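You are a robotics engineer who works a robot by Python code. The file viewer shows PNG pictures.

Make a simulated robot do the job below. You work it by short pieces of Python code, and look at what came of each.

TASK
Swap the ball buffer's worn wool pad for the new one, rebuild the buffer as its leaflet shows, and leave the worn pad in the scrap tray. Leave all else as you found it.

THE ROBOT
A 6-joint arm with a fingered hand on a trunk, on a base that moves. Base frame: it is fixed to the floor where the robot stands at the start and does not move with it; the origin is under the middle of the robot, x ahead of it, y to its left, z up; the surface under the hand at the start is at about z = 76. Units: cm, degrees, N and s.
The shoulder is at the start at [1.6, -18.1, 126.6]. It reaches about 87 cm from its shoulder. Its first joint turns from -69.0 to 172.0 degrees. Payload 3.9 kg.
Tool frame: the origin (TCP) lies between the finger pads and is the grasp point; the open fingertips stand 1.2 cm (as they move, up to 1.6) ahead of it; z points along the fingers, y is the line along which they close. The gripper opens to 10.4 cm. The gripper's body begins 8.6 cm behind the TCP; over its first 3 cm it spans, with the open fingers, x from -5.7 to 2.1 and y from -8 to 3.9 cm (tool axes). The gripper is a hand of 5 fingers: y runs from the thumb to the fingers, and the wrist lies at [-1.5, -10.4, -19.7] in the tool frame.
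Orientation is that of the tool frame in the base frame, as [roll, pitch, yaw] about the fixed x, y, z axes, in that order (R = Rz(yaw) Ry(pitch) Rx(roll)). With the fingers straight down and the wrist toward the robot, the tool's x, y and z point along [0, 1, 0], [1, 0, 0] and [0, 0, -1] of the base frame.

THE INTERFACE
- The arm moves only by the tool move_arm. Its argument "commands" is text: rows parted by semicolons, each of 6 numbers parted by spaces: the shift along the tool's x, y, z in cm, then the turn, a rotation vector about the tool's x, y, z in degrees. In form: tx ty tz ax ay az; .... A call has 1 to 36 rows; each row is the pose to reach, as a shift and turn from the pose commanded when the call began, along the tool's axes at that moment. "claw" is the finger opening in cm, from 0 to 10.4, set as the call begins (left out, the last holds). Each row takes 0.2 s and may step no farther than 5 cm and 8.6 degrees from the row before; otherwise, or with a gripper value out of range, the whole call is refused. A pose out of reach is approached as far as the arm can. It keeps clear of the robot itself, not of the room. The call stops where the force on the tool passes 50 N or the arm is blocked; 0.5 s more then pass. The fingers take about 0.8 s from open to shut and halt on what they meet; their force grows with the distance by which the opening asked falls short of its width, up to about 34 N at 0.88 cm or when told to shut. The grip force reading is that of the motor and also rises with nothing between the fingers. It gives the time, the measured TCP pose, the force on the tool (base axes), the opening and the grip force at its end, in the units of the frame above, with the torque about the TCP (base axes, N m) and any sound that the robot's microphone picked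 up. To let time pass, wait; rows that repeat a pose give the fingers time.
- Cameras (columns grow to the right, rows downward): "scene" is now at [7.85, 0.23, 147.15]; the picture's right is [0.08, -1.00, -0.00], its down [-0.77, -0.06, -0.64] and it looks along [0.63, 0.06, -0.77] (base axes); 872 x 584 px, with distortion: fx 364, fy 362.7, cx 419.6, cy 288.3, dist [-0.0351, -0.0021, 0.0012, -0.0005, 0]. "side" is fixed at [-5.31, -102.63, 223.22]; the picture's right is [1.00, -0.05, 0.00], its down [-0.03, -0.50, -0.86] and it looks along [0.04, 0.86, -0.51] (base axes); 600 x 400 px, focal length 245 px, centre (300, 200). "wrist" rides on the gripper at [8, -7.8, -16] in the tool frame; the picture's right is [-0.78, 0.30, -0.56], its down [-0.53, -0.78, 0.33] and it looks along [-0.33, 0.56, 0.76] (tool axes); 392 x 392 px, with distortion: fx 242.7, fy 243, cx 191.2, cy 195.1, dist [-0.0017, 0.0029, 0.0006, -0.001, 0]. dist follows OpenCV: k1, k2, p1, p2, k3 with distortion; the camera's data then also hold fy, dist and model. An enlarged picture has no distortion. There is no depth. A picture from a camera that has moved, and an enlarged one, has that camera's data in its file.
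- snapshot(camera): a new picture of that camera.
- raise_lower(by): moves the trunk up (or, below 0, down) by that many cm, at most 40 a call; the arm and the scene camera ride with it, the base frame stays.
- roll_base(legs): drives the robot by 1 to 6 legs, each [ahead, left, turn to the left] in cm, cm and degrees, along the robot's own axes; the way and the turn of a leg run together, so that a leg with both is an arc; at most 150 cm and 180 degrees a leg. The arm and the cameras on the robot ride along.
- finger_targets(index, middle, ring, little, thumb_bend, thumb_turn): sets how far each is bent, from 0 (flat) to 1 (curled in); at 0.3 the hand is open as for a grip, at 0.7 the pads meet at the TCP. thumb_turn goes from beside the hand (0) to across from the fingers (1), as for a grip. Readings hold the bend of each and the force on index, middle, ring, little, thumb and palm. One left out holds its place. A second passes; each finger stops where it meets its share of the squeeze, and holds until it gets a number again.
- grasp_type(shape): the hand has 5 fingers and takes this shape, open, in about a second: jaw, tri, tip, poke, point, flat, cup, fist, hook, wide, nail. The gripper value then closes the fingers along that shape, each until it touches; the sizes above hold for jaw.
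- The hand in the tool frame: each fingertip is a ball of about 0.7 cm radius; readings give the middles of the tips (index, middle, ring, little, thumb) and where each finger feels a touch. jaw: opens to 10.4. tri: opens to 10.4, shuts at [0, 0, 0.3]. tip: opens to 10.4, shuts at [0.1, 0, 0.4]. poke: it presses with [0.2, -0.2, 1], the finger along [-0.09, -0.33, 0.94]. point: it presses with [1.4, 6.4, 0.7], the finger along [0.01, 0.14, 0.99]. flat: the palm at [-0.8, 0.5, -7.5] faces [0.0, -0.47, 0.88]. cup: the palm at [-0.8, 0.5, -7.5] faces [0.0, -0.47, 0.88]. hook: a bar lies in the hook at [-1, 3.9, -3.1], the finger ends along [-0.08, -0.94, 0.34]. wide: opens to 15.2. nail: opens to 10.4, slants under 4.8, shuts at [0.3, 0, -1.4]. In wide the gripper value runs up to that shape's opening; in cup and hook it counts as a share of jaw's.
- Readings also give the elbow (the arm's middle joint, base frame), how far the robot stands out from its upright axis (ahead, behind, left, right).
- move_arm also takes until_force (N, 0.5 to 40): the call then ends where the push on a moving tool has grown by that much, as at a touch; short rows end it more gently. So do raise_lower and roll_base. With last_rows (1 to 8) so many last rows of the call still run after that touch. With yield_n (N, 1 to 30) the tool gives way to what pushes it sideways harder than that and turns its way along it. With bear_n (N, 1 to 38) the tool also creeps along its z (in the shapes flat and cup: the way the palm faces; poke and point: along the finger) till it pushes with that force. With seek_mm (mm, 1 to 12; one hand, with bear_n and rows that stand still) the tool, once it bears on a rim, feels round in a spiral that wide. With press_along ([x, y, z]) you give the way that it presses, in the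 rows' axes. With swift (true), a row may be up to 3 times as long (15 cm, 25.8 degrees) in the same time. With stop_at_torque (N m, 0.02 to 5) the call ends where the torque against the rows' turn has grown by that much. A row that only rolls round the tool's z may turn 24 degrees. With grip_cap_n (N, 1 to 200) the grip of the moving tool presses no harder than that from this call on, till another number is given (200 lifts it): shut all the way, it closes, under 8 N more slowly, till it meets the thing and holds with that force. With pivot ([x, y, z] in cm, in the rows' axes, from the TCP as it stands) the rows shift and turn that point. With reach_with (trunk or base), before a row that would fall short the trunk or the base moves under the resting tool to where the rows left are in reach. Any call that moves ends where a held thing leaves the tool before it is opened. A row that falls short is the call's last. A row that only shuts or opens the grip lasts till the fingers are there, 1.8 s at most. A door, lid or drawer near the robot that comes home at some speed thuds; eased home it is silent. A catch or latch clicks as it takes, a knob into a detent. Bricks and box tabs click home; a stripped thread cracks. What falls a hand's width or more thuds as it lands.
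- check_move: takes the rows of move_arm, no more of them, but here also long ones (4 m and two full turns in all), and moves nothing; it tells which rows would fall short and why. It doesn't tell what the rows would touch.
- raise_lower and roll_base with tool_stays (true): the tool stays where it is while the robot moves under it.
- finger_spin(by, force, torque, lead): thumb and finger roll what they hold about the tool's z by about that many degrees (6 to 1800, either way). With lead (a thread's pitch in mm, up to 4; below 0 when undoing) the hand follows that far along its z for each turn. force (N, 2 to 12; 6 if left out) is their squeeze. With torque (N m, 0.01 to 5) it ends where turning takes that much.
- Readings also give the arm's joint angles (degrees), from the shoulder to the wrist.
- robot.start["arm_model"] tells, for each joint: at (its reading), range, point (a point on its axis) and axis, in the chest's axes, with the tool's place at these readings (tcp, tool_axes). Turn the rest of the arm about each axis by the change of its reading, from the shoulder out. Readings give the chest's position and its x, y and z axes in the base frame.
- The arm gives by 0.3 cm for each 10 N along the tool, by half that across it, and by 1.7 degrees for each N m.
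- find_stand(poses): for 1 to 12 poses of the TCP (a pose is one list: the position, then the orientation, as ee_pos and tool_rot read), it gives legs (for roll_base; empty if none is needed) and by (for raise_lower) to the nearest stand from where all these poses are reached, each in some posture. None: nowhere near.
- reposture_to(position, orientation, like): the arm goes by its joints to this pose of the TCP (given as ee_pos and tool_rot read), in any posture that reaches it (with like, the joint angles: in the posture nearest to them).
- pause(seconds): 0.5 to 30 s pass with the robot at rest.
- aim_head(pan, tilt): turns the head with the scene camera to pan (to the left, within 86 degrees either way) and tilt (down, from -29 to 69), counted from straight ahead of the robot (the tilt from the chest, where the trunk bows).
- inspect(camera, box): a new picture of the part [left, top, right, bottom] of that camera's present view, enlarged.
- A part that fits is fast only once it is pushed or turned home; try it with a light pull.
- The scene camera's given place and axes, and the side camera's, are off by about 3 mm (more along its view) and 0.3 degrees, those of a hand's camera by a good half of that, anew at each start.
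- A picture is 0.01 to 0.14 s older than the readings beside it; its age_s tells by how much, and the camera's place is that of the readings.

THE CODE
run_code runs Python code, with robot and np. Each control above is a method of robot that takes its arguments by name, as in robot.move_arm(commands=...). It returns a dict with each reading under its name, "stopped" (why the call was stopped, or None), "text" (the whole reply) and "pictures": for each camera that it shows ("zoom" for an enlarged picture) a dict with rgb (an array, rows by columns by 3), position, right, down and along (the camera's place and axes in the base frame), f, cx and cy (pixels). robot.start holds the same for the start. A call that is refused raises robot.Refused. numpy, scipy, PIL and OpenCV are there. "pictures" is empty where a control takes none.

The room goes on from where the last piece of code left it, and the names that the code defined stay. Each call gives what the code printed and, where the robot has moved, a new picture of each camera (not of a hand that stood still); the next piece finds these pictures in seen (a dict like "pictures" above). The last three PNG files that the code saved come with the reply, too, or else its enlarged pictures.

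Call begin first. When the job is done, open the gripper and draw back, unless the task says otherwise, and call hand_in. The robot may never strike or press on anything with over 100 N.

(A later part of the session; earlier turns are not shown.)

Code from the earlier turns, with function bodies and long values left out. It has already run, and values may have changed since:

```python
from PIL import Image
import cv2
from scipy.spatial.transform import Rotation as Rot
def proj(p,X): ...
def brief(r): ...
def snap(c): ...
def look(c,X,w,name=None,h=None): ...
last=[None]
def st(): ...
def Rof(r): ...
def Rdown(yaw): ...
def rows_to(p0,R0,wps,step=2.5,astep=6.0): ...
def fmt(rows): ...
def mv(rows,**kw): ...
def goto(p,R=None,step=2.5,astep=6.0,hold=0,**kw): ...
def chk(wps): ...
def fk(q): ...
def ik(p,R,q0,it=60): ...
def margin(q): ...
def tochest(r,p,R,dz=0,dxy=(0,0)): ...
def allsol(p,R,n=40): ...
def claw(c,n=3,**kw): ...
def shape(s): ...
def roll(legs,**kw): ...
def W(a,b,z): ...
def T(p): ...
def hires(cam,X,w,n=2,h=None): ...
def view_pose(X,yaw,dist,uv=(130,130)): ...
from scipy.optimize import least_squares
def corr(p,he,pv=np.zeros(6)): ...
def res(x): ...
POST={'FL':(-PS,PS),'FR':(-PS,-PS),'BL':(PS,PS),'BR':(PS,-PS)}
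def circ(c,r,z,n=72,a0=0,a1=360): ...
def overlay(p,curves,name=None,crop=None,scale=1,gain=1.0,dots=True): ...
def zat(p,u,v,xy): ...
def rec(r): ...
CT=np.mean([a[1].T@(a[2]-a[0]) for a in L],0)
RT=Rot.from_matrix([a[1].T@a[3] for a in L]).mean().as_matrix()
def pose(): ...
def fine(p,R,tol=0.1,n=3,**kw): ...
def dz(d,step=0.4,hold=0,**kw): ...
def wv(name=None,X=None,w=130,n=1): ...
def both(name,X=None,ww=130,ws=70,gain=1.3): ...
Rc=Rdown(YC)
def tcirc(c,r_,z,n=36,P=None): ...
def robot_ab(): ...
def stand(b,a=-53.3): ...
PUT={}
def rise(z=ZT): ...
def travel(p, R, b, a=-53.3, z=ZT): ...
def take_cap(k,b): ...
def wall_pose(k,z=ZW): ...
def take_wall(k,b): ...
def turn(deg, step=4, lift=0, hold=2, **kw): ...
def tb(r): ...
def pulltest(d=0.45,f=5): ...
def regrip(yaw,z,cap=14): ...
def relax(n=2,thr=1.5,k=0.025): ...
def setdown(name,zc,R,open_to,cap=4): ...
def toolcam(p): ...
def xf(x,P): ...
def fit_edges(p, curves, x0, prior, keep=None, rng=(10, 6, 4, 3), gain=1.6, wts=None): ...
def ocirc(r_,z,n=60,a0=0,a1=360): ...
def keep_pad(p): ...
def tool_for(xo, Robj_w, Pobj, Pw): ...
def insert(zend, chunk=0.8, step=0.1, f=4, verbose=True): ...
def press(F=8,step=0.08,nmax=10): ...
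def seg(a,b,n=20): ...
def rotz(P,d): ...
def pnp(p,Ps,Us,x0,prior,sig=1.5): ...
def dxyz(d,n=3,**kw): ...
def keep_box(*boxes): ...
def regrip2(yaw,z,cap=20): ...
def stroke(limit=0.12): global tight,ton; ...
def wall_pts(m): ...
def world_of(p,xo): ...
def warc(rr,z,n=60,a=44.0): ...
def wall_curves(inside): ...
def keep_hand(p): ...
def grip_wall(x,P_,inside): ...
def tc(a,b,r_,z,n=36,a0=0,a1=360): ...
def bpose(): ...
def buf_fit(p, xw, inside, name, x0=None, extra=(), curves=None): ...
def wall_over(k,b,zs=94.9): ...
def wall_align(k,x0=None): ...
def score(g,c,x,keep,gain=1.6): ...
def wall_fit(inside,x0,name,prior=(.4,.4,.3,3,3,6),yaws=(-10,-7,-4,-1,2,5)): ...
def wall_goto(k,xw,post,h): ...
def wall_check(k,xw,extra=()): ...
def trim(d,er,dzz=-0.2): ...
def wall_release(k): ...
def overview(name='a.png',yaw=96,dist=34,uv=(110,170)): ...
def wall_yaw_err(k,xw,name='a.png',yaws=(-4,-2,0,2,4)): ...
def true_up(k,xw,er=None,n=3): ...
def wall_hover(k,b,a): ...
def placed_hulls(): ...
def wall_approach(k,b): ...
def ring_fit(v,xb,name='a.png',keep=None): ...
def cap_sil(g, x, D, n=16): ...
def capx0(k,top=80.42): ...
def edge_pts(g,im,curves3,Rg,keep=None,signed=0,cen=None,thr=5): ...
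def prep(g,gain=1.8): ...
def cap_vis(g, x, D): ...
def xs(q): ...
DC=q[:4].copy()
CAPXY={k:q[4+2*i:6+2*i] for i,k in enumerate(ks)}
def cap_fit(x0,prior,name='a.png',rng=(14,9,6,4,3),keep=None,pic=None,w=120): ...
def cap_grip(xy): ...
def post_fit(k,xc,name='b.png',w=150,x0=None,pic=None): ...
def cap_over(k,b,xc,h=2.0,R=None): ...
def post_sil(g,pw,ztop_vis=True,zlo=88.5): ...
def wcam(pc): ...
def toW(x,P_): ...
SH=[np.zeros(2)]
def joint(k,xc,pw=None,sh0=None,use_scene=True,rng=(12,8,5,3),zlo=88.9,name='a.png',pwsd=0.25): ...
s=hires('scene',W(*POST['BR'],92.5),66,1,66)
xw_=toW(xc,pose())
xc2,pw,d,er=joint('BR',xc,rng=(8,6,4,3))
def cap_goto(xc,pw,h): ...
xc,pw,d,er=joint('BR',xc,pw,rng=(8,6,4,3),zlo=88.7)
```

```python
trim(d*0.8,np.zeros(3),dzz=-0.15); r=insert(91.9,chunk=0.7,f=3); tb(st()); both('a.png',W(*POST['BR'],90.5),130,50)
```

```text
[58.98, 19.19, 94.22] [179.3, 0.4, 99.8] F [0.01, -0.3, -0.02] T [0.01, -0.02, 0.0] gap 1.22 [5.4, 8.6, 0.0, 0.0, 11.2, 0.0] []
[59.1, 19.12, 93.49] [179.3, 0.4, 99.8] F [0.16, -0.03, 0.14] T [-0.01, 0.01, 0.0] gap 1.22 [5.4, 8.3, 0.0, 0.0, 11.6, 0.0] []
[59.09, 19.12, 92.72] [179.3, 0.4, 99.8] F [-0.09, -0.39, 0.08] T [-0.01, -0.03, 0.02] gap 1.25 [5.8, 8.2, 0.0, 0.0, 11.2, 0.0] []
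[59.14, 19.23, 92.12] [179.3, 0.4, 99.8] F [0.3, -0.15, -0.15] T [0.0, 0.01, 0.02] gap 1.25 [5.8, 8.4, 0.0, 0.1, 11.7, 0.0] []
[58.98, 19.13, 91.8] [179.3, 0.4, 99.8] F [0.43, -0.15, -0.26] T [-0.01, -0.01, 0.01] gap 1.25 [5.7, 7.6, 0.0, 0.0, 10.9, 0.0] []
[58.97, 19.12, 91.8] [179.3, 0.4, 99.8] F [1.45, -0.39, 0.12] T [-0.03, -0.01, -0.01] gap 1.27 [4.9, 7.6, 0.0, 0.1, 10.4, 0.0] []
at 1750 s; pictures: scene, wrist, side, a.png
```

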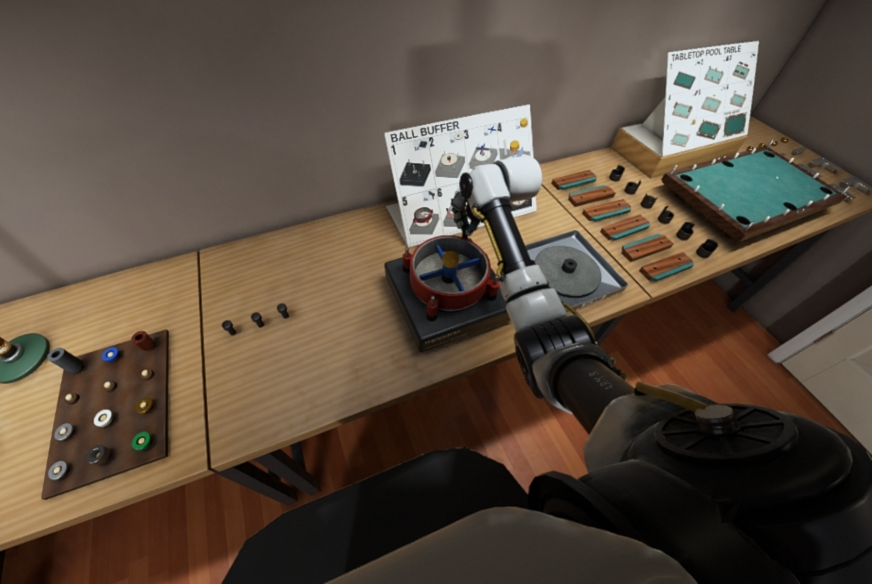

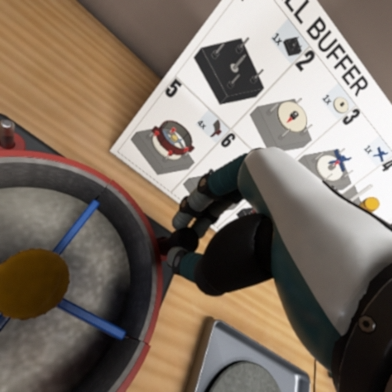

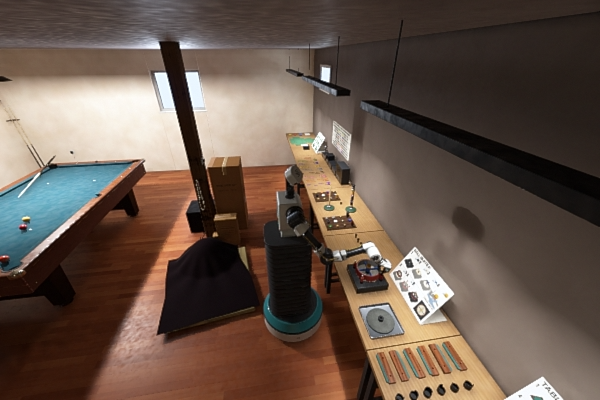

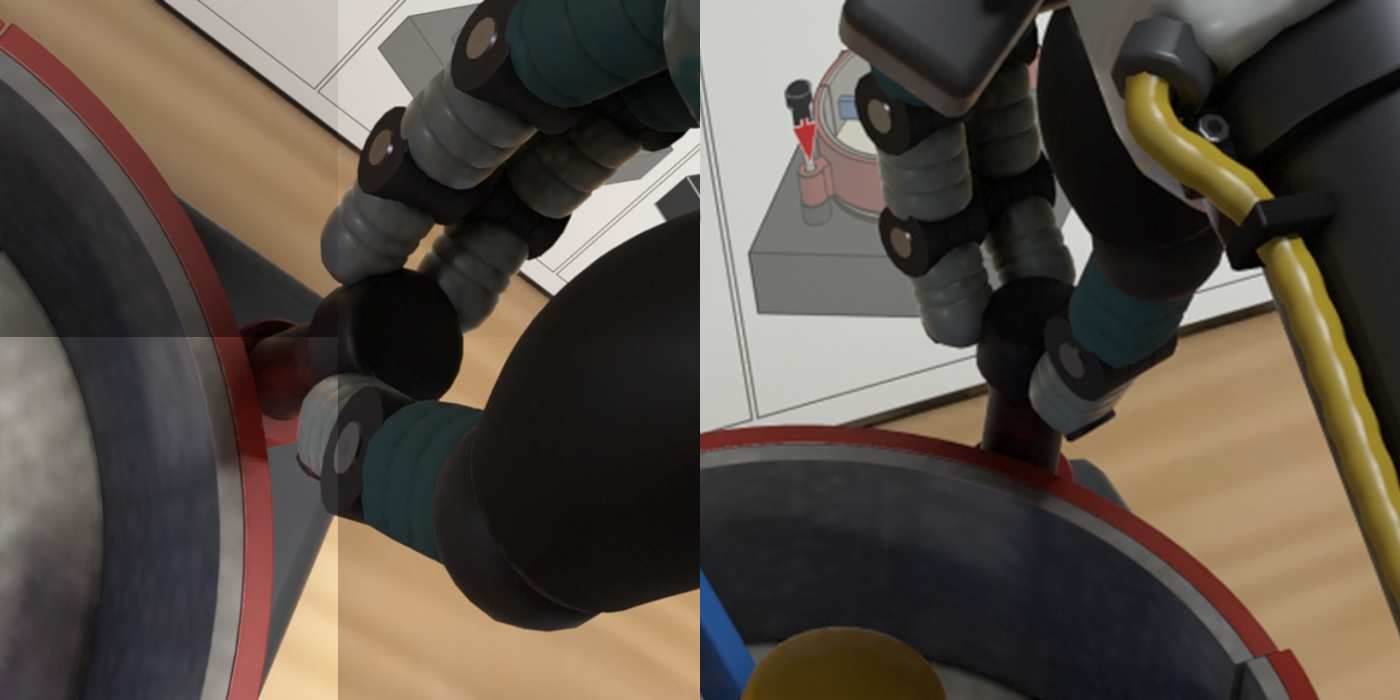

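```python
relax(1,thr=1.2); r=press(10,0.08,10); print(r['text'])
```

```text
[59.01, 19.16, 91.8] [179.3, 0.4, 99.8] F [-0.18, -0.01, 0.28] T [0.05, 0.01, 0.01] gap 1.25 [4.4, 7.0, 0.0, 0.0, 10.9, 0.0] []
[59.04, 19.07, 91.72] [179.3, 0.4, 99.8] F [-0.01, -0.29, 1.34] T [-0.01, 0.0, 0.0] gap 1.26 [4.5, 7.3, 0.0, 0.1, 10.9, 0.1] []
[59.08, 19.09, 91.67] [179.3, 0.4, 99.8] F [-0.24, -0.59, 3.6] T [0.01, 0.03, -0.01] gap 1.23 [6.2, 8.6, 0.0, 0.0, 16.0, 0.0] []
[59.22, 19.15, 91.74] [179.3, 0.4, 99.8] F [-0.69, -0.06, 3.68] T [0.01, 0.01, -0.01] gap 1.22 [6.3, 8.5, 0.0, 0.0, 16.4, 0.1] []
[59.21, 19.13, 91.72] [179.1, 0.5, 99.8] F [-0.5, 0.26, 5.33] T [0.0, 0.03, -0.02] gap 1.23 [6.6, 8.6, 0.1, 0.0, 16.9, 0.0] []
[59.2, 19.17, 91.71] [179.0, 0.5, 99.8] F [-0.07, -0.46, 6.34] T [0.0, 0.01, 0.0] gap 1.23 [6.5, 9.3, 0.0, 0.1, 16.7, 0.0] []
[59.18, 19.16, 91.69] [178.9, 0.5, 99.8] F [0.12, 0.27, 7.47] T [-0.02, 0.06, 0.0] gap 1.36 [8.4, 10.4, 0.0, 0.0, 17.3, 0.0] []
[59.14, 19.1, 91.75] [179.0, 0.6, 99.8] F [-1.11, -0.16, 8.0] T [-0.01, 0.05, -0.01] gap 1.37 [8.1, 10.3, 0.0, 0.0, 18.2, 0.0] []
[59.13, 19.1, 91.74] [178.9, 0.7, 99.9] F [-0.01, 0.19, 9.12] T [-0.03, 0.03, 0.01] gap 1.37 [8.4, 10.7, 0.0, 0.1, 17.9, 0.1] ['heard: snap']
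[59.15, 19.09, 91.72] [178.9, 0.6, 99.9] F [-1.62, 1.13, 10.87] T [-0.01, 0.02, 0.03] gap 1.39 [8.7, 10.4, 0.1, 0.0, 18.9, 0.1] []
t: 1760.1
ee_pos: [59.15, 19.09, 91.72]
tool_rot: [178.9, 0.6, 99.9]
ft_force: [-0.9, 1.1, 10.7]
mean force: [-1.62, 1.13, 10.87]
ft_torque: [-0.01, 0.02, 0.03]
finger_gap: 1.39
finger_force: 18.2
shape: tri
bend: [0.68, 0.66, 1.0, 1.0, 0.64, 1.0]
finger forces: [8.7, 10.4, 0.1, 0.0, 18.9, 0.1]
fingertips: [[0.93, 1.08, 0.25], [-0.98, 1.27, 0.26], [-2.47, -0.46, -6.6], [-3.68, -0.55, -7.03], [0.0, -1.5, 0.27]]
touch: [[0.66, 0.78, 0.32], [-0.78, 0.91, 0.28], -, -, [-0.01, -0.99, 0.35]]
joint angles: [33.5, 19.3, 0.0, 74.7, 22.6, -70.8, -9.6]
elbow: [19.03, 23.19, 104.89]
joints allow a turn about the tool's z of: [110.0, -50.0]
trunk travel left (down, up): [-39.8, 5.9]
robot x, y, heading: [-5.18, 50.26, 5.7]
stands out: [65.9, 30.6, 29.4, 42.9]
chest position: [-7.53, 49.34, 129.47]
chest axes: [[0.9949, 0.1003, -0.0099], [-0.1003, 0.995, 0.0019], [0.0101, -0.0009, 0.9999]]
head pan, tilt: [-21.9, 52.0]
at 1760 s; pictures: scene, wrist, side
```

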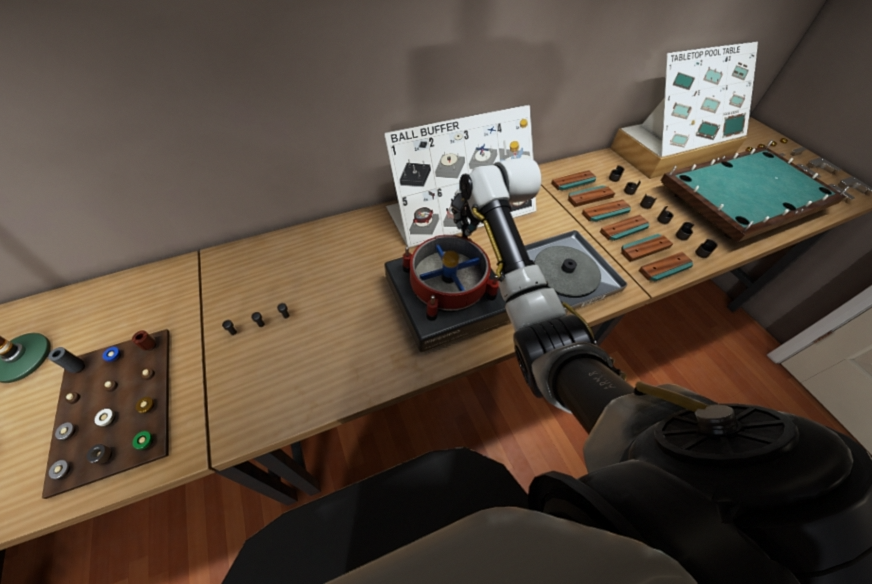

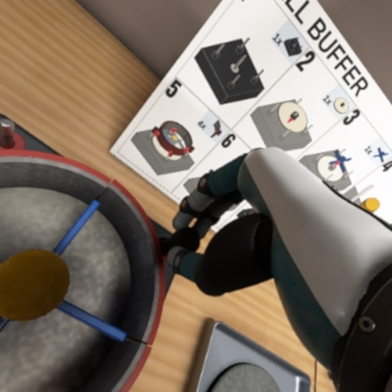

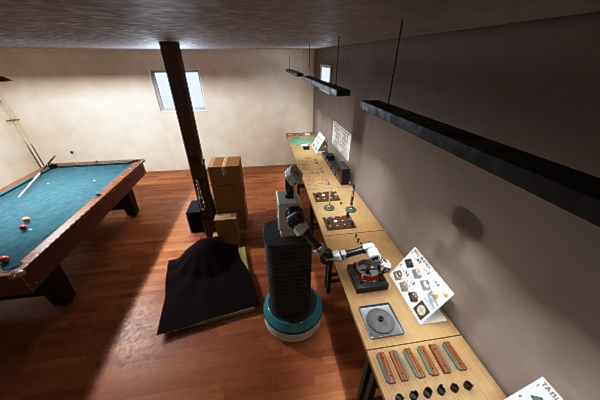

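```python
def light_pull(F=1.8,nmax=16):
    for i in range(nmax):
        f=last[0]['mean force'][2]; s=0.15 if f>4 else 0.07
        r=dz(s,s,hold=3); tb(r)
        if r['mean force'][2]<-F: return True
    return False
ok=light_pull(); print(ok)
```

```text
[59.15, 19.08, 91.74] [178.9, 0.4, 100.0] F [-1.92, 0.78, 8.66] T [-0.01, 0.04, -0.01] gap 1.38 [8.5, 10.0, 0.1, 0.1, 18.6, 0.1] []
[59.12, 19.08, 91.73] [178.9, 0.4, 99.9] F [0.13, 1.02, 6.07] T [-0.03, -0.01, 0.01] gap 1.4 [7.7, 11.2, 0.1, 0.1, 18.1, 0.1] []
[59.13, 19.11, 91.78] [179.0, 0.4, 99.9] F [-1.37, -0.3, 4.49] T [-0.03, 0.01, -0.03] gap 1.39 [7.2, 10.4, 0.0, 0.1, 18.0, 0.0] []
[59.13, 19.1, 91.79] [179.0, 0.3, 99.9] F [-1.36, 0.64, 4.02] T [-0.01, 0.0, 0.01] gap 1.39 [7.2, 10.3, 0.0, 0.0, 18.0, 0.1] []
[59.14, 19.17, 91.73] [179.2, 0.4, 99.7] F [-1.2, -0.14, 1.68] T [-0.02, 0.01, -0.02] gap 1.4 [6.9, 10.3, 0.0, 0.1, 17.2, 0.0] []
[59.18, 19.14, 91.78] [179.2, 0.4, 99.7] F [-0.68, 0.58, 0.43] T [0.0, 0.03, -0.05] gap 1.23 [7.1, 9.6, 0.0, 0.0, 12.3, 0.0] []
[59.16, 19.14, 91.78] [179.4, 0.4, 99.7] F [-0.94, -0.14, -1.69] T [-0.03, 0.02, 0.0] gap 1.37 [7.6, 11.0, 0.0, 0.1, 16.1, 0.1] []
[59.09, 19.1, 91.77] [179.4, 0.3, 99.7] F [-2.0, -0.97, -4.2] T [0.01, 0.01, -0.03] gap 1.28 [7.5, 10.8, 0.1, 0.1, 16.9, 0.1] []
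True
at 1768 s; pictures: scene, wrist, side
```

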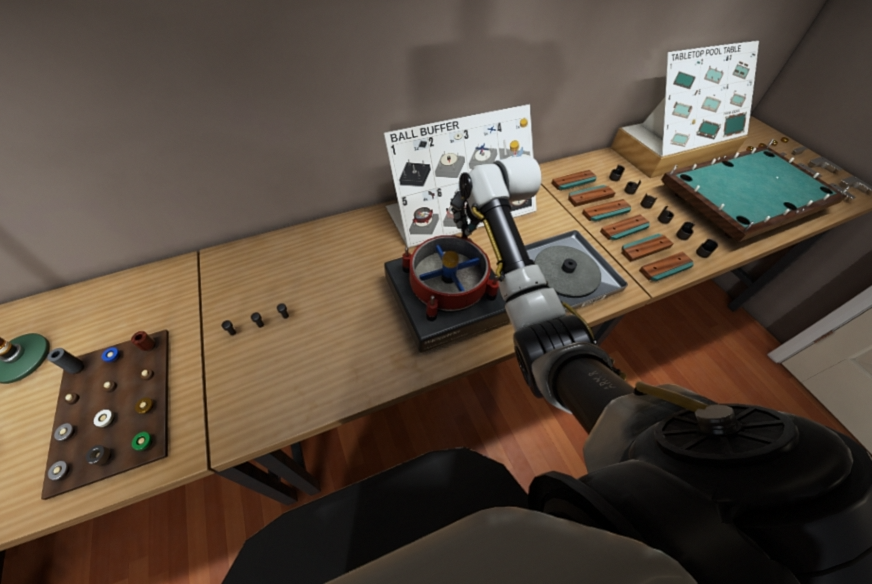

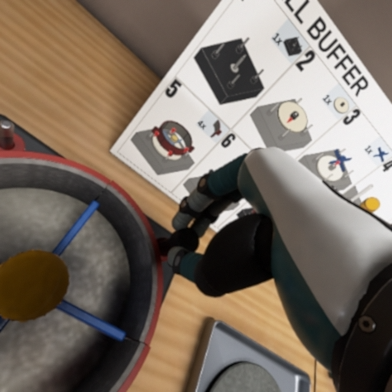

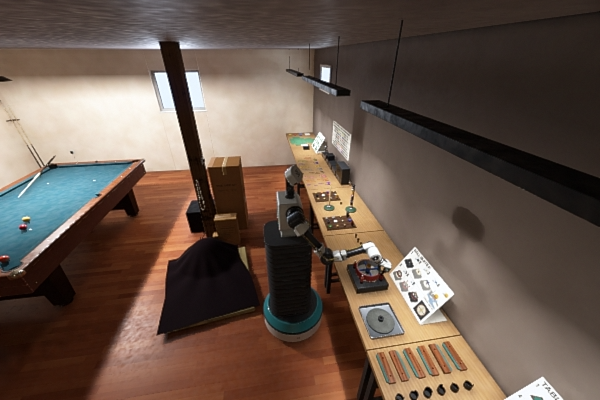

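```python
r=dz(-0.3,0.1,hold=3); tb(r); r=press(10,0.1,10); r=dz(0.4,0.2,hold=2); tb(r)
def cap_release():
    claw(0,2,grip_cap_n=4); r=claw(3.8,5); tb(r); r=dz(4,0.4,hold=2,until_force=3); assert not r['stopped']; st()
cap_release(); both('b.png',W(*POST['BR'],90.5),130,50)
def cap_hover(k,b):
    pp=np.r_[CAPXY[k] if k in CAPXY else PUT['cap'+k][0][:2],80.1]; claw(4.0,1); travel(pp,Rc,b,z=98); goto([pp[0],pp[1],86],Rc,step=1.5); goto([pp[0],pp[1],83.0],Rc,step=0.6,until_force=4,hold=2); st(); P_=pose()
    x0=np.r_[P_[1].T@(np.r_[pp[:2],80.32]-P_[0]),Rot.from_matrix(P_[1].T@Rc).as_rotvec(degrees=True)]
    x,_=cap_fit(x0,(.4,.4,.02,.2,.2,.01),rng=(25,16,9,6,4,3),keep=keep_hand); top=P_[0]+P_[1]@x[:3]; print('top',top,'expected',pp); return top[:2]
xy=cap_hover('BL',60)
```

```text
[59.1, 19.09, 91.74] [179.2, 0.5, 99.7] F [-3.37, -0.08, -0.4] T [0.0, -0.01, -0.02] gap 1.28 [8.0, 10.5, 0.0, 0.0, 18.0, 0.1] []
[59.08, 19.11, 91.72] [179.2, 0.5, 99.7] F [-1.38, -1.17, 1.97] T [0.01, -0.03, -0.02] gap 1.29 [8.4, 12.0, 0.0, 0.0, 17.8, 0.0] []
[59.1, 19.13, 91.67] [179.1, 0.6, 99.7] F [-0.68, -1.29, 3.73] T [-0.02, 0.02, -0.01] gap 1.29 [8.4, 12.5, 0.0, 0.0, 18.1, 0.0] []
[59.11, 19.13, 91.66] [178.9, 0.6, 99.8] F [-0.7, -1.61, 5.7] T [-0.02, 0.02, -0.02] gap 1.27 [8.2, 12.1, 0.0, 0.1, 17.4, 0.0] []
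[59.11, 19.13, 91.65] [178.9, 0.6, 99.8] F [-0.79, -1.83, 7.18] T [0.0, 0.07, 0.01] gap 1.27 [8.3, 12.1, 0.1, 0.0, 17.7, 0.1] []
[59.13, 19.11, 91.64] [178.9, 0.5, 99.9] F [-2.0, -0.05, 8.4] T [0.0, 0.05, -0.02] gap 1.27 [8.9, 11.4, 0.0, 0.0, 18.6, 0.0] []
[59.14, 19.12, 91.62] [178.9, 0.6, 99.8] F [-2.95, 0.11, 9.63] T [-0.02, 0.07, 0.04] gap 1.28 [8.7, 11.3, 0.0, 0.1, 19.3, 0.0] []
[59.08, 19.1, 91.73] [178.7, 0.5, 99.8] F [-2.16, -0.12, 10.81] T [-0.01, 0.06, 0.03] gap 1.3 [9.2, 12.1, 0.0, 0.0, 18.9, 0.1] []
[59.17, 19.21, 91.84] [179.1, 0.5, 99.9] F [-2.67, 0.43, 5.17] T [0.02, 0.05, 0.02] gap 1.22 [10.4, 11.9, 0.0, 0.0, 17.9, 0.0] []
[59.22, 19.21, 91.8] [179.0, 0.4, 99.9] F [-0.03, -0.46, 0.19] T [0.0, 0.03, 0.01] gap 3.68 [0.0, 0.1, 0.0, 0.0, 0.1, 0.0] []
cap [ 0.02  0.    2.64 -0.02  0.28 -0.  ] sd [0.01 0.01 0.02 0.15 0.15 0.01] n 84 med 0.05
top [57.29 64.34 80.32] expected [57.24 64.27 80.1 ]
at 1794 s; pictures: scene, wrist, side, b.png, a.png
```

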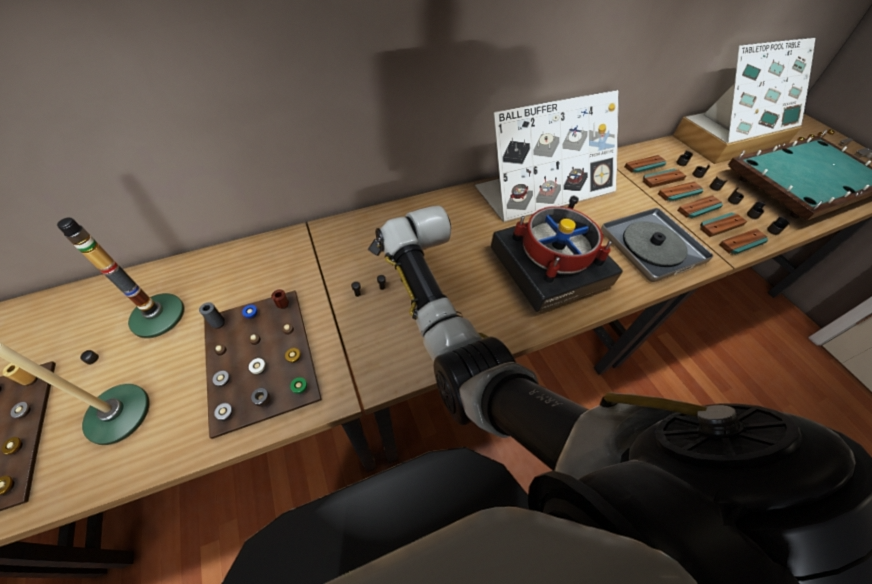

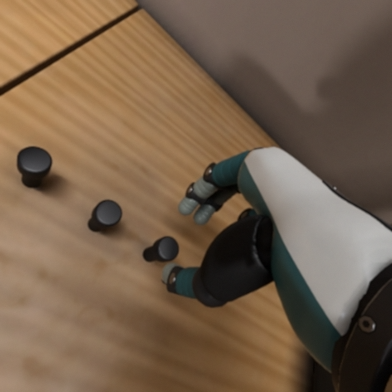

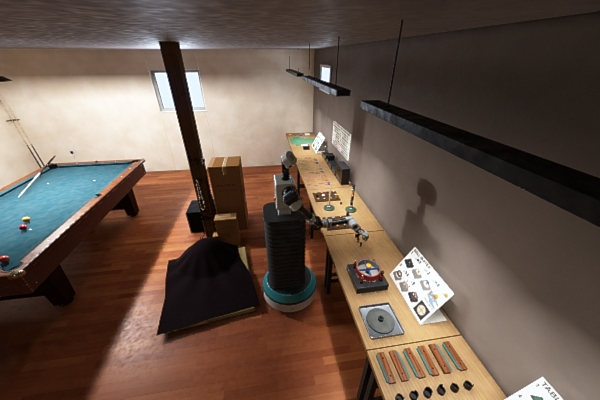

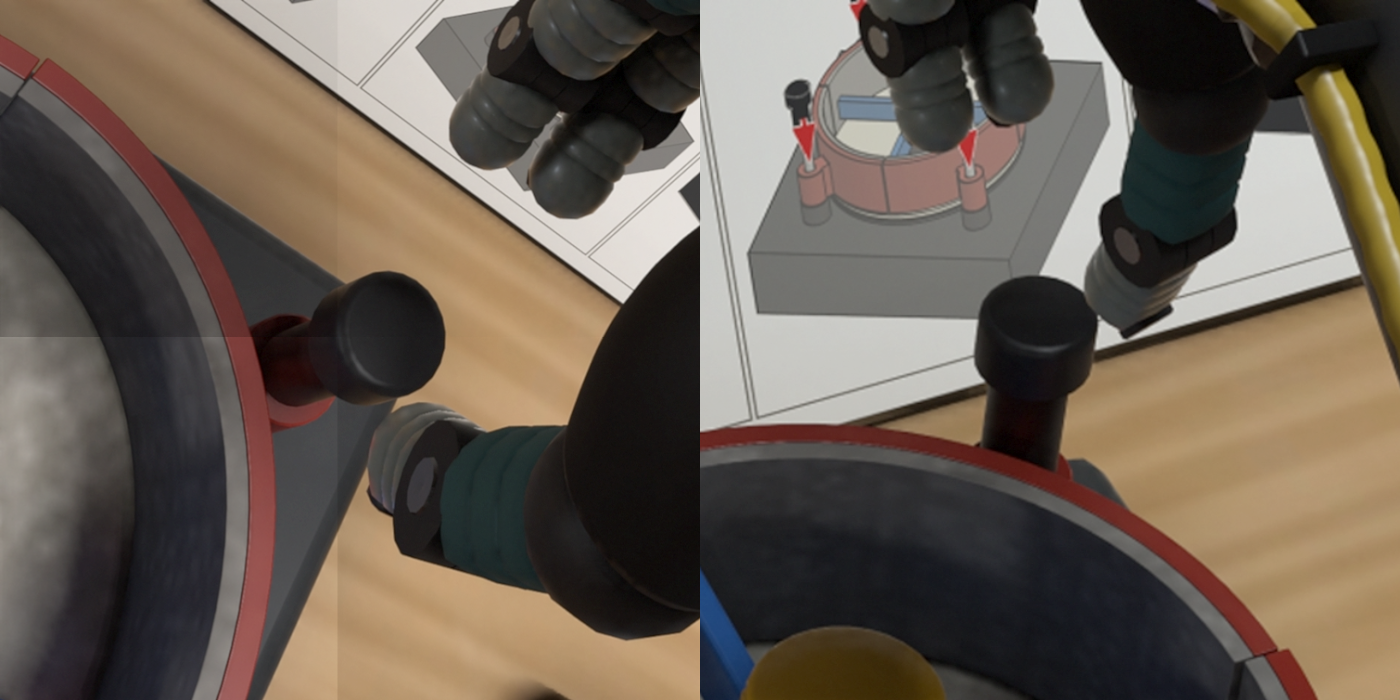

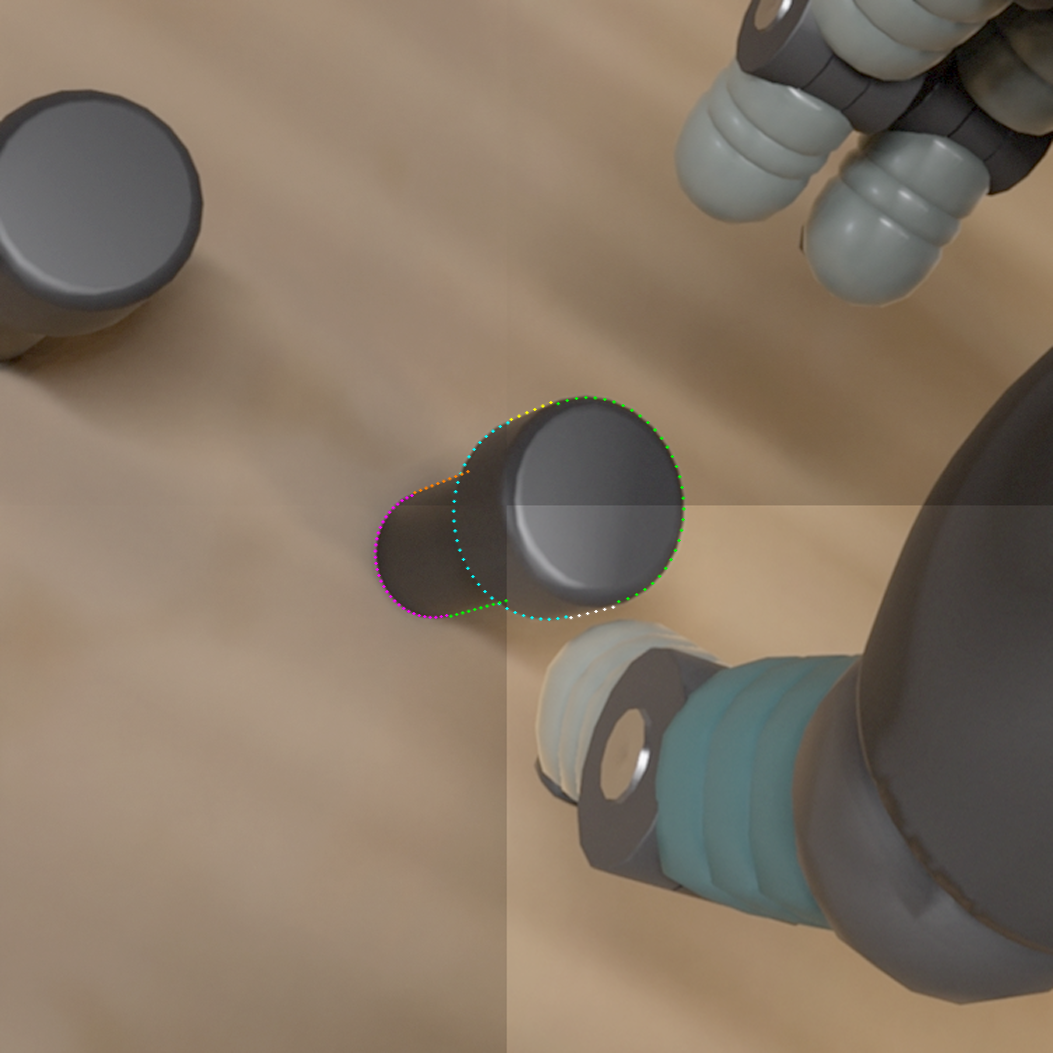

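```python
def cap_bring(k,b,xy):
    cap_grip(xy-Rc[:2,:2]@[0,0.12]); xc,pc=cap_fit(np.array([-0.03,0.23,-0.22,0,0,0]),(.3,.3,.08,4,4,.01),'b.png',keep=keep_hand)
    assert np.abs(xc[3:5]).max()<5
    cap_over(k,b,xc); return joint(k,xc,rng=(14,9,6,4,3))
SH[0]=np.array([0.25,-0.38]); xc,pw,d,er=cap_bring('BL',44.5,xy)
```

```text
at [57.11 64.26 80.03] [57.12 64.31 80.07]
grip 1.57 [3.5, 4.1, 0.1, 0.1, 7.4, 0.0] [-0.15, -0.07, -0.04] [[0.94, 1.47, 0.38], [-0.9, 1.44, 0.35], [-2.45, -0.57, -6.48], [-3.65, -0.61, -7.12], [0.0, -1.57, 0.26]]
grip 1.38 [8.1, 9.0, 0.1, 0.1, 15.5, 0.1] [0.24, -0.07, 0.06] [[0.9, 1.41, 0.37], [-0.78, 1.41, 0.41], [-2.54, -0.53, -6.45], [-3.7, -0.6, -7.07], [0.03, -1.38, 0.28]] [[0.63, 1.12, 0.36], [-0.63, 0.93, 0.4], None, None, [0.13, -0.86, 0.27]]
[57.14, 64.23, 83.99] [-179.9, 0.1, 99.9] F [-0.36, 0.23, 0.1] T [0.01, -0.06, 0.0] gap 1.37 [7.7, 8.9, 0.1, 0.0, 15.6, 0.0] []
cap [ 0.09  0.38 -0.29  2.43 -0.35 -0.  ] sd [0.04 0.04 0.07 0.34 0.3  0.01] n 73 med 0.43
q [ 0.08  0.35 -0.3   1.59 -0.89 57.7  33.78  0.28 -0.4 ] sd [0.03 0.04 0.05 0.34 0.24 0.02 0.01 0.01 0.02] n [105, 114] med 0.45
post [57.7  33.78 90.65] cap bottom [57.62 33.47 92.71] d [ 0.08  0.32 -2.06] turn needed [0.57 1.12 0.  ]
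at 1815 s; pictures: scene, wrist, side, b.png, a.png
```

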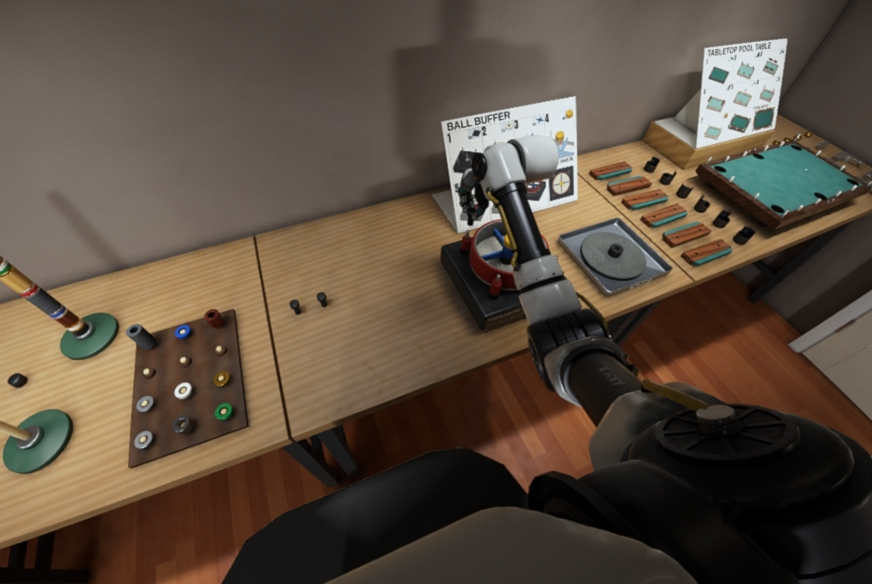

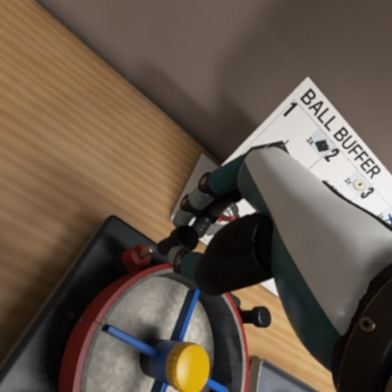

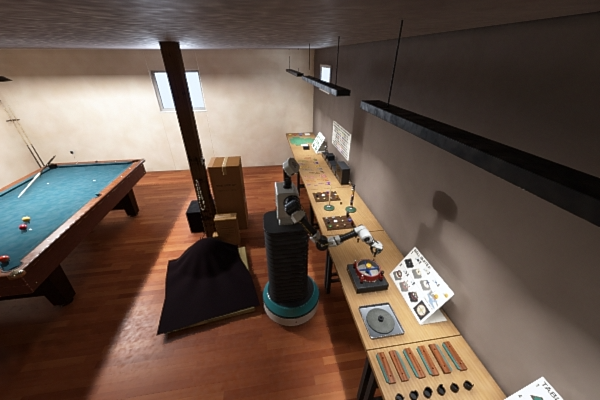

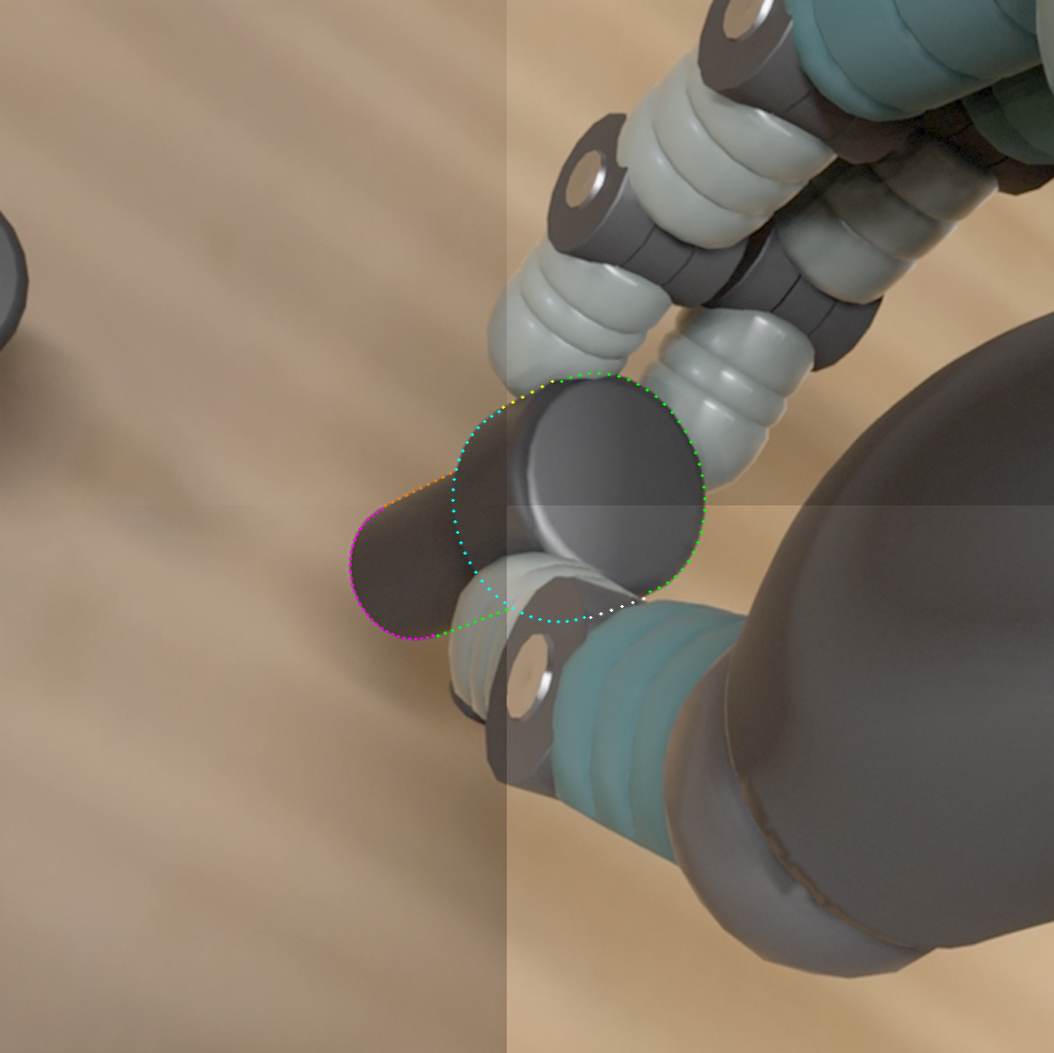

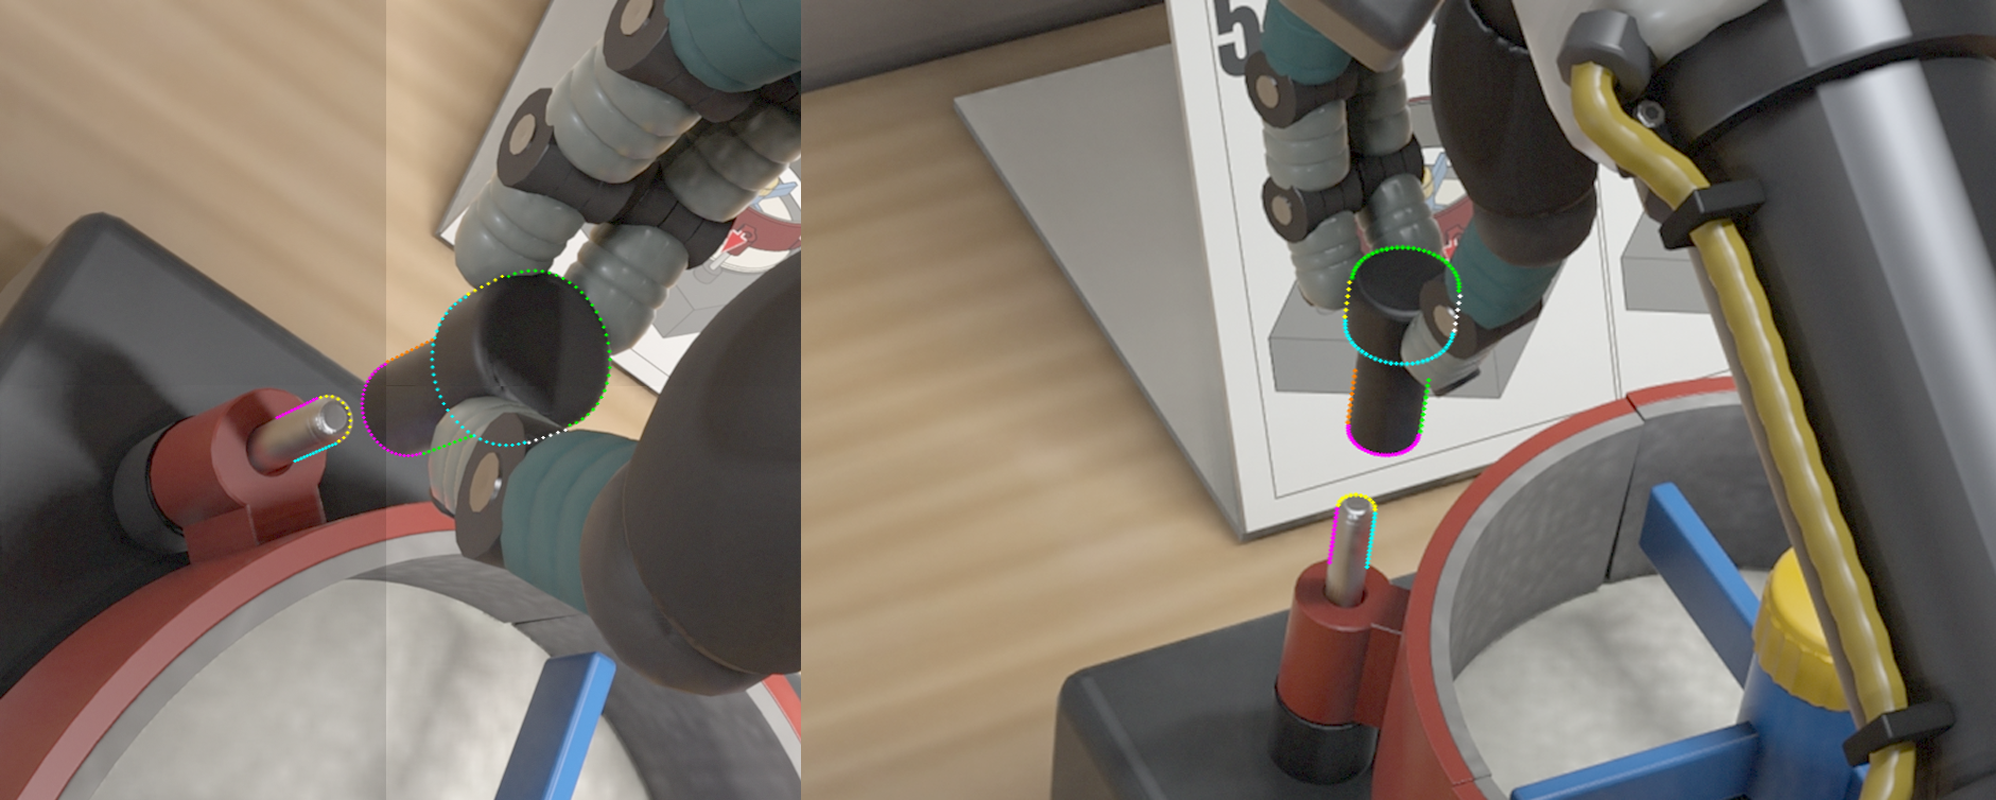

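```python
def cap_slide(k,xc,pw,**kw):
    cap_goto(xc,pw,0.45); xc,pw,d,er=joint(k,xc,pw,rng=(8,6,4,3),zlo=88.5,**kw)
    assert np.linalg.norm(d[:2])<0.3 and np.linalg.norm(er)<2.5
    trim(d*0.8,np.zeros(3),dzz=-0.15); r=insert(91.85,chunk=0.7,f=3); tb(st()); both('b.png',W(*POST[k],90.5),130,50); return xc,pw
xc,pw=cap_slide('BL',xc,pw)
```

```text
q [ 0.07  0.36 -0.29  1.62 -0.75 57.72 33.8   0.27 -0.46] sd [0.04 0.04 0.06 0.37 0.26 0.1  0.06 0.01 0.02] n [85, 101] med 0.44
post [57.72 33.8  90.65] cap bottom [57.78 33.81 91.11] d [-0.06 -0.01 -0.46] turn needed [-0.43  0.04  0.  ]
[57.45, 33.57, 93.91] [178.3, -1.2, 99.7] F [0.53, -0.05, 0.0] T [-0.01, -0.03, 0.0] gap 1.27 [10.0, 9.3, 0.1, 0.1, 15.6, 0.1] []
[57.41, 33.7, 93.23] [178.3, -1.2, 99.7] F [0.54, -0.22, -0.24] T [-0.01, -0.05, 0.0] gap 1.21 [10.4, 9.7, 0.1, 0.0, 16.2, 0.0] []
[57.41, 33.69, 92.52] [178.1, -1.1, 99.7] F [0.93, -0.54, 1.29] T [0.01, 0.01, 0.01] gap 1.37 [12.2, 12.5, 0.0, 0.0, 16.8, 0.0] []
[57.41, 33.61, 91.8] [178.4, -1.3, 99.6] F [2.7, -0.76, 1.47] T [-0.03, -0.01, -0.02] gap 1.37 [11.9, 12.0, 0.0, 0.0, 16.0, 0.1] []
[57.36, 33.61, 91.79] [178.3, -1.2, 99.7] F [0.28, -0.42, -0.17] T [-0.02, 0.01, 0.0] gap 1.36 [8.4, 8.1, 0.0, 0.0, 15.3, 0.0] []
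at 1829 s; pictures: scene, wrist, side, a.png, b.png
```

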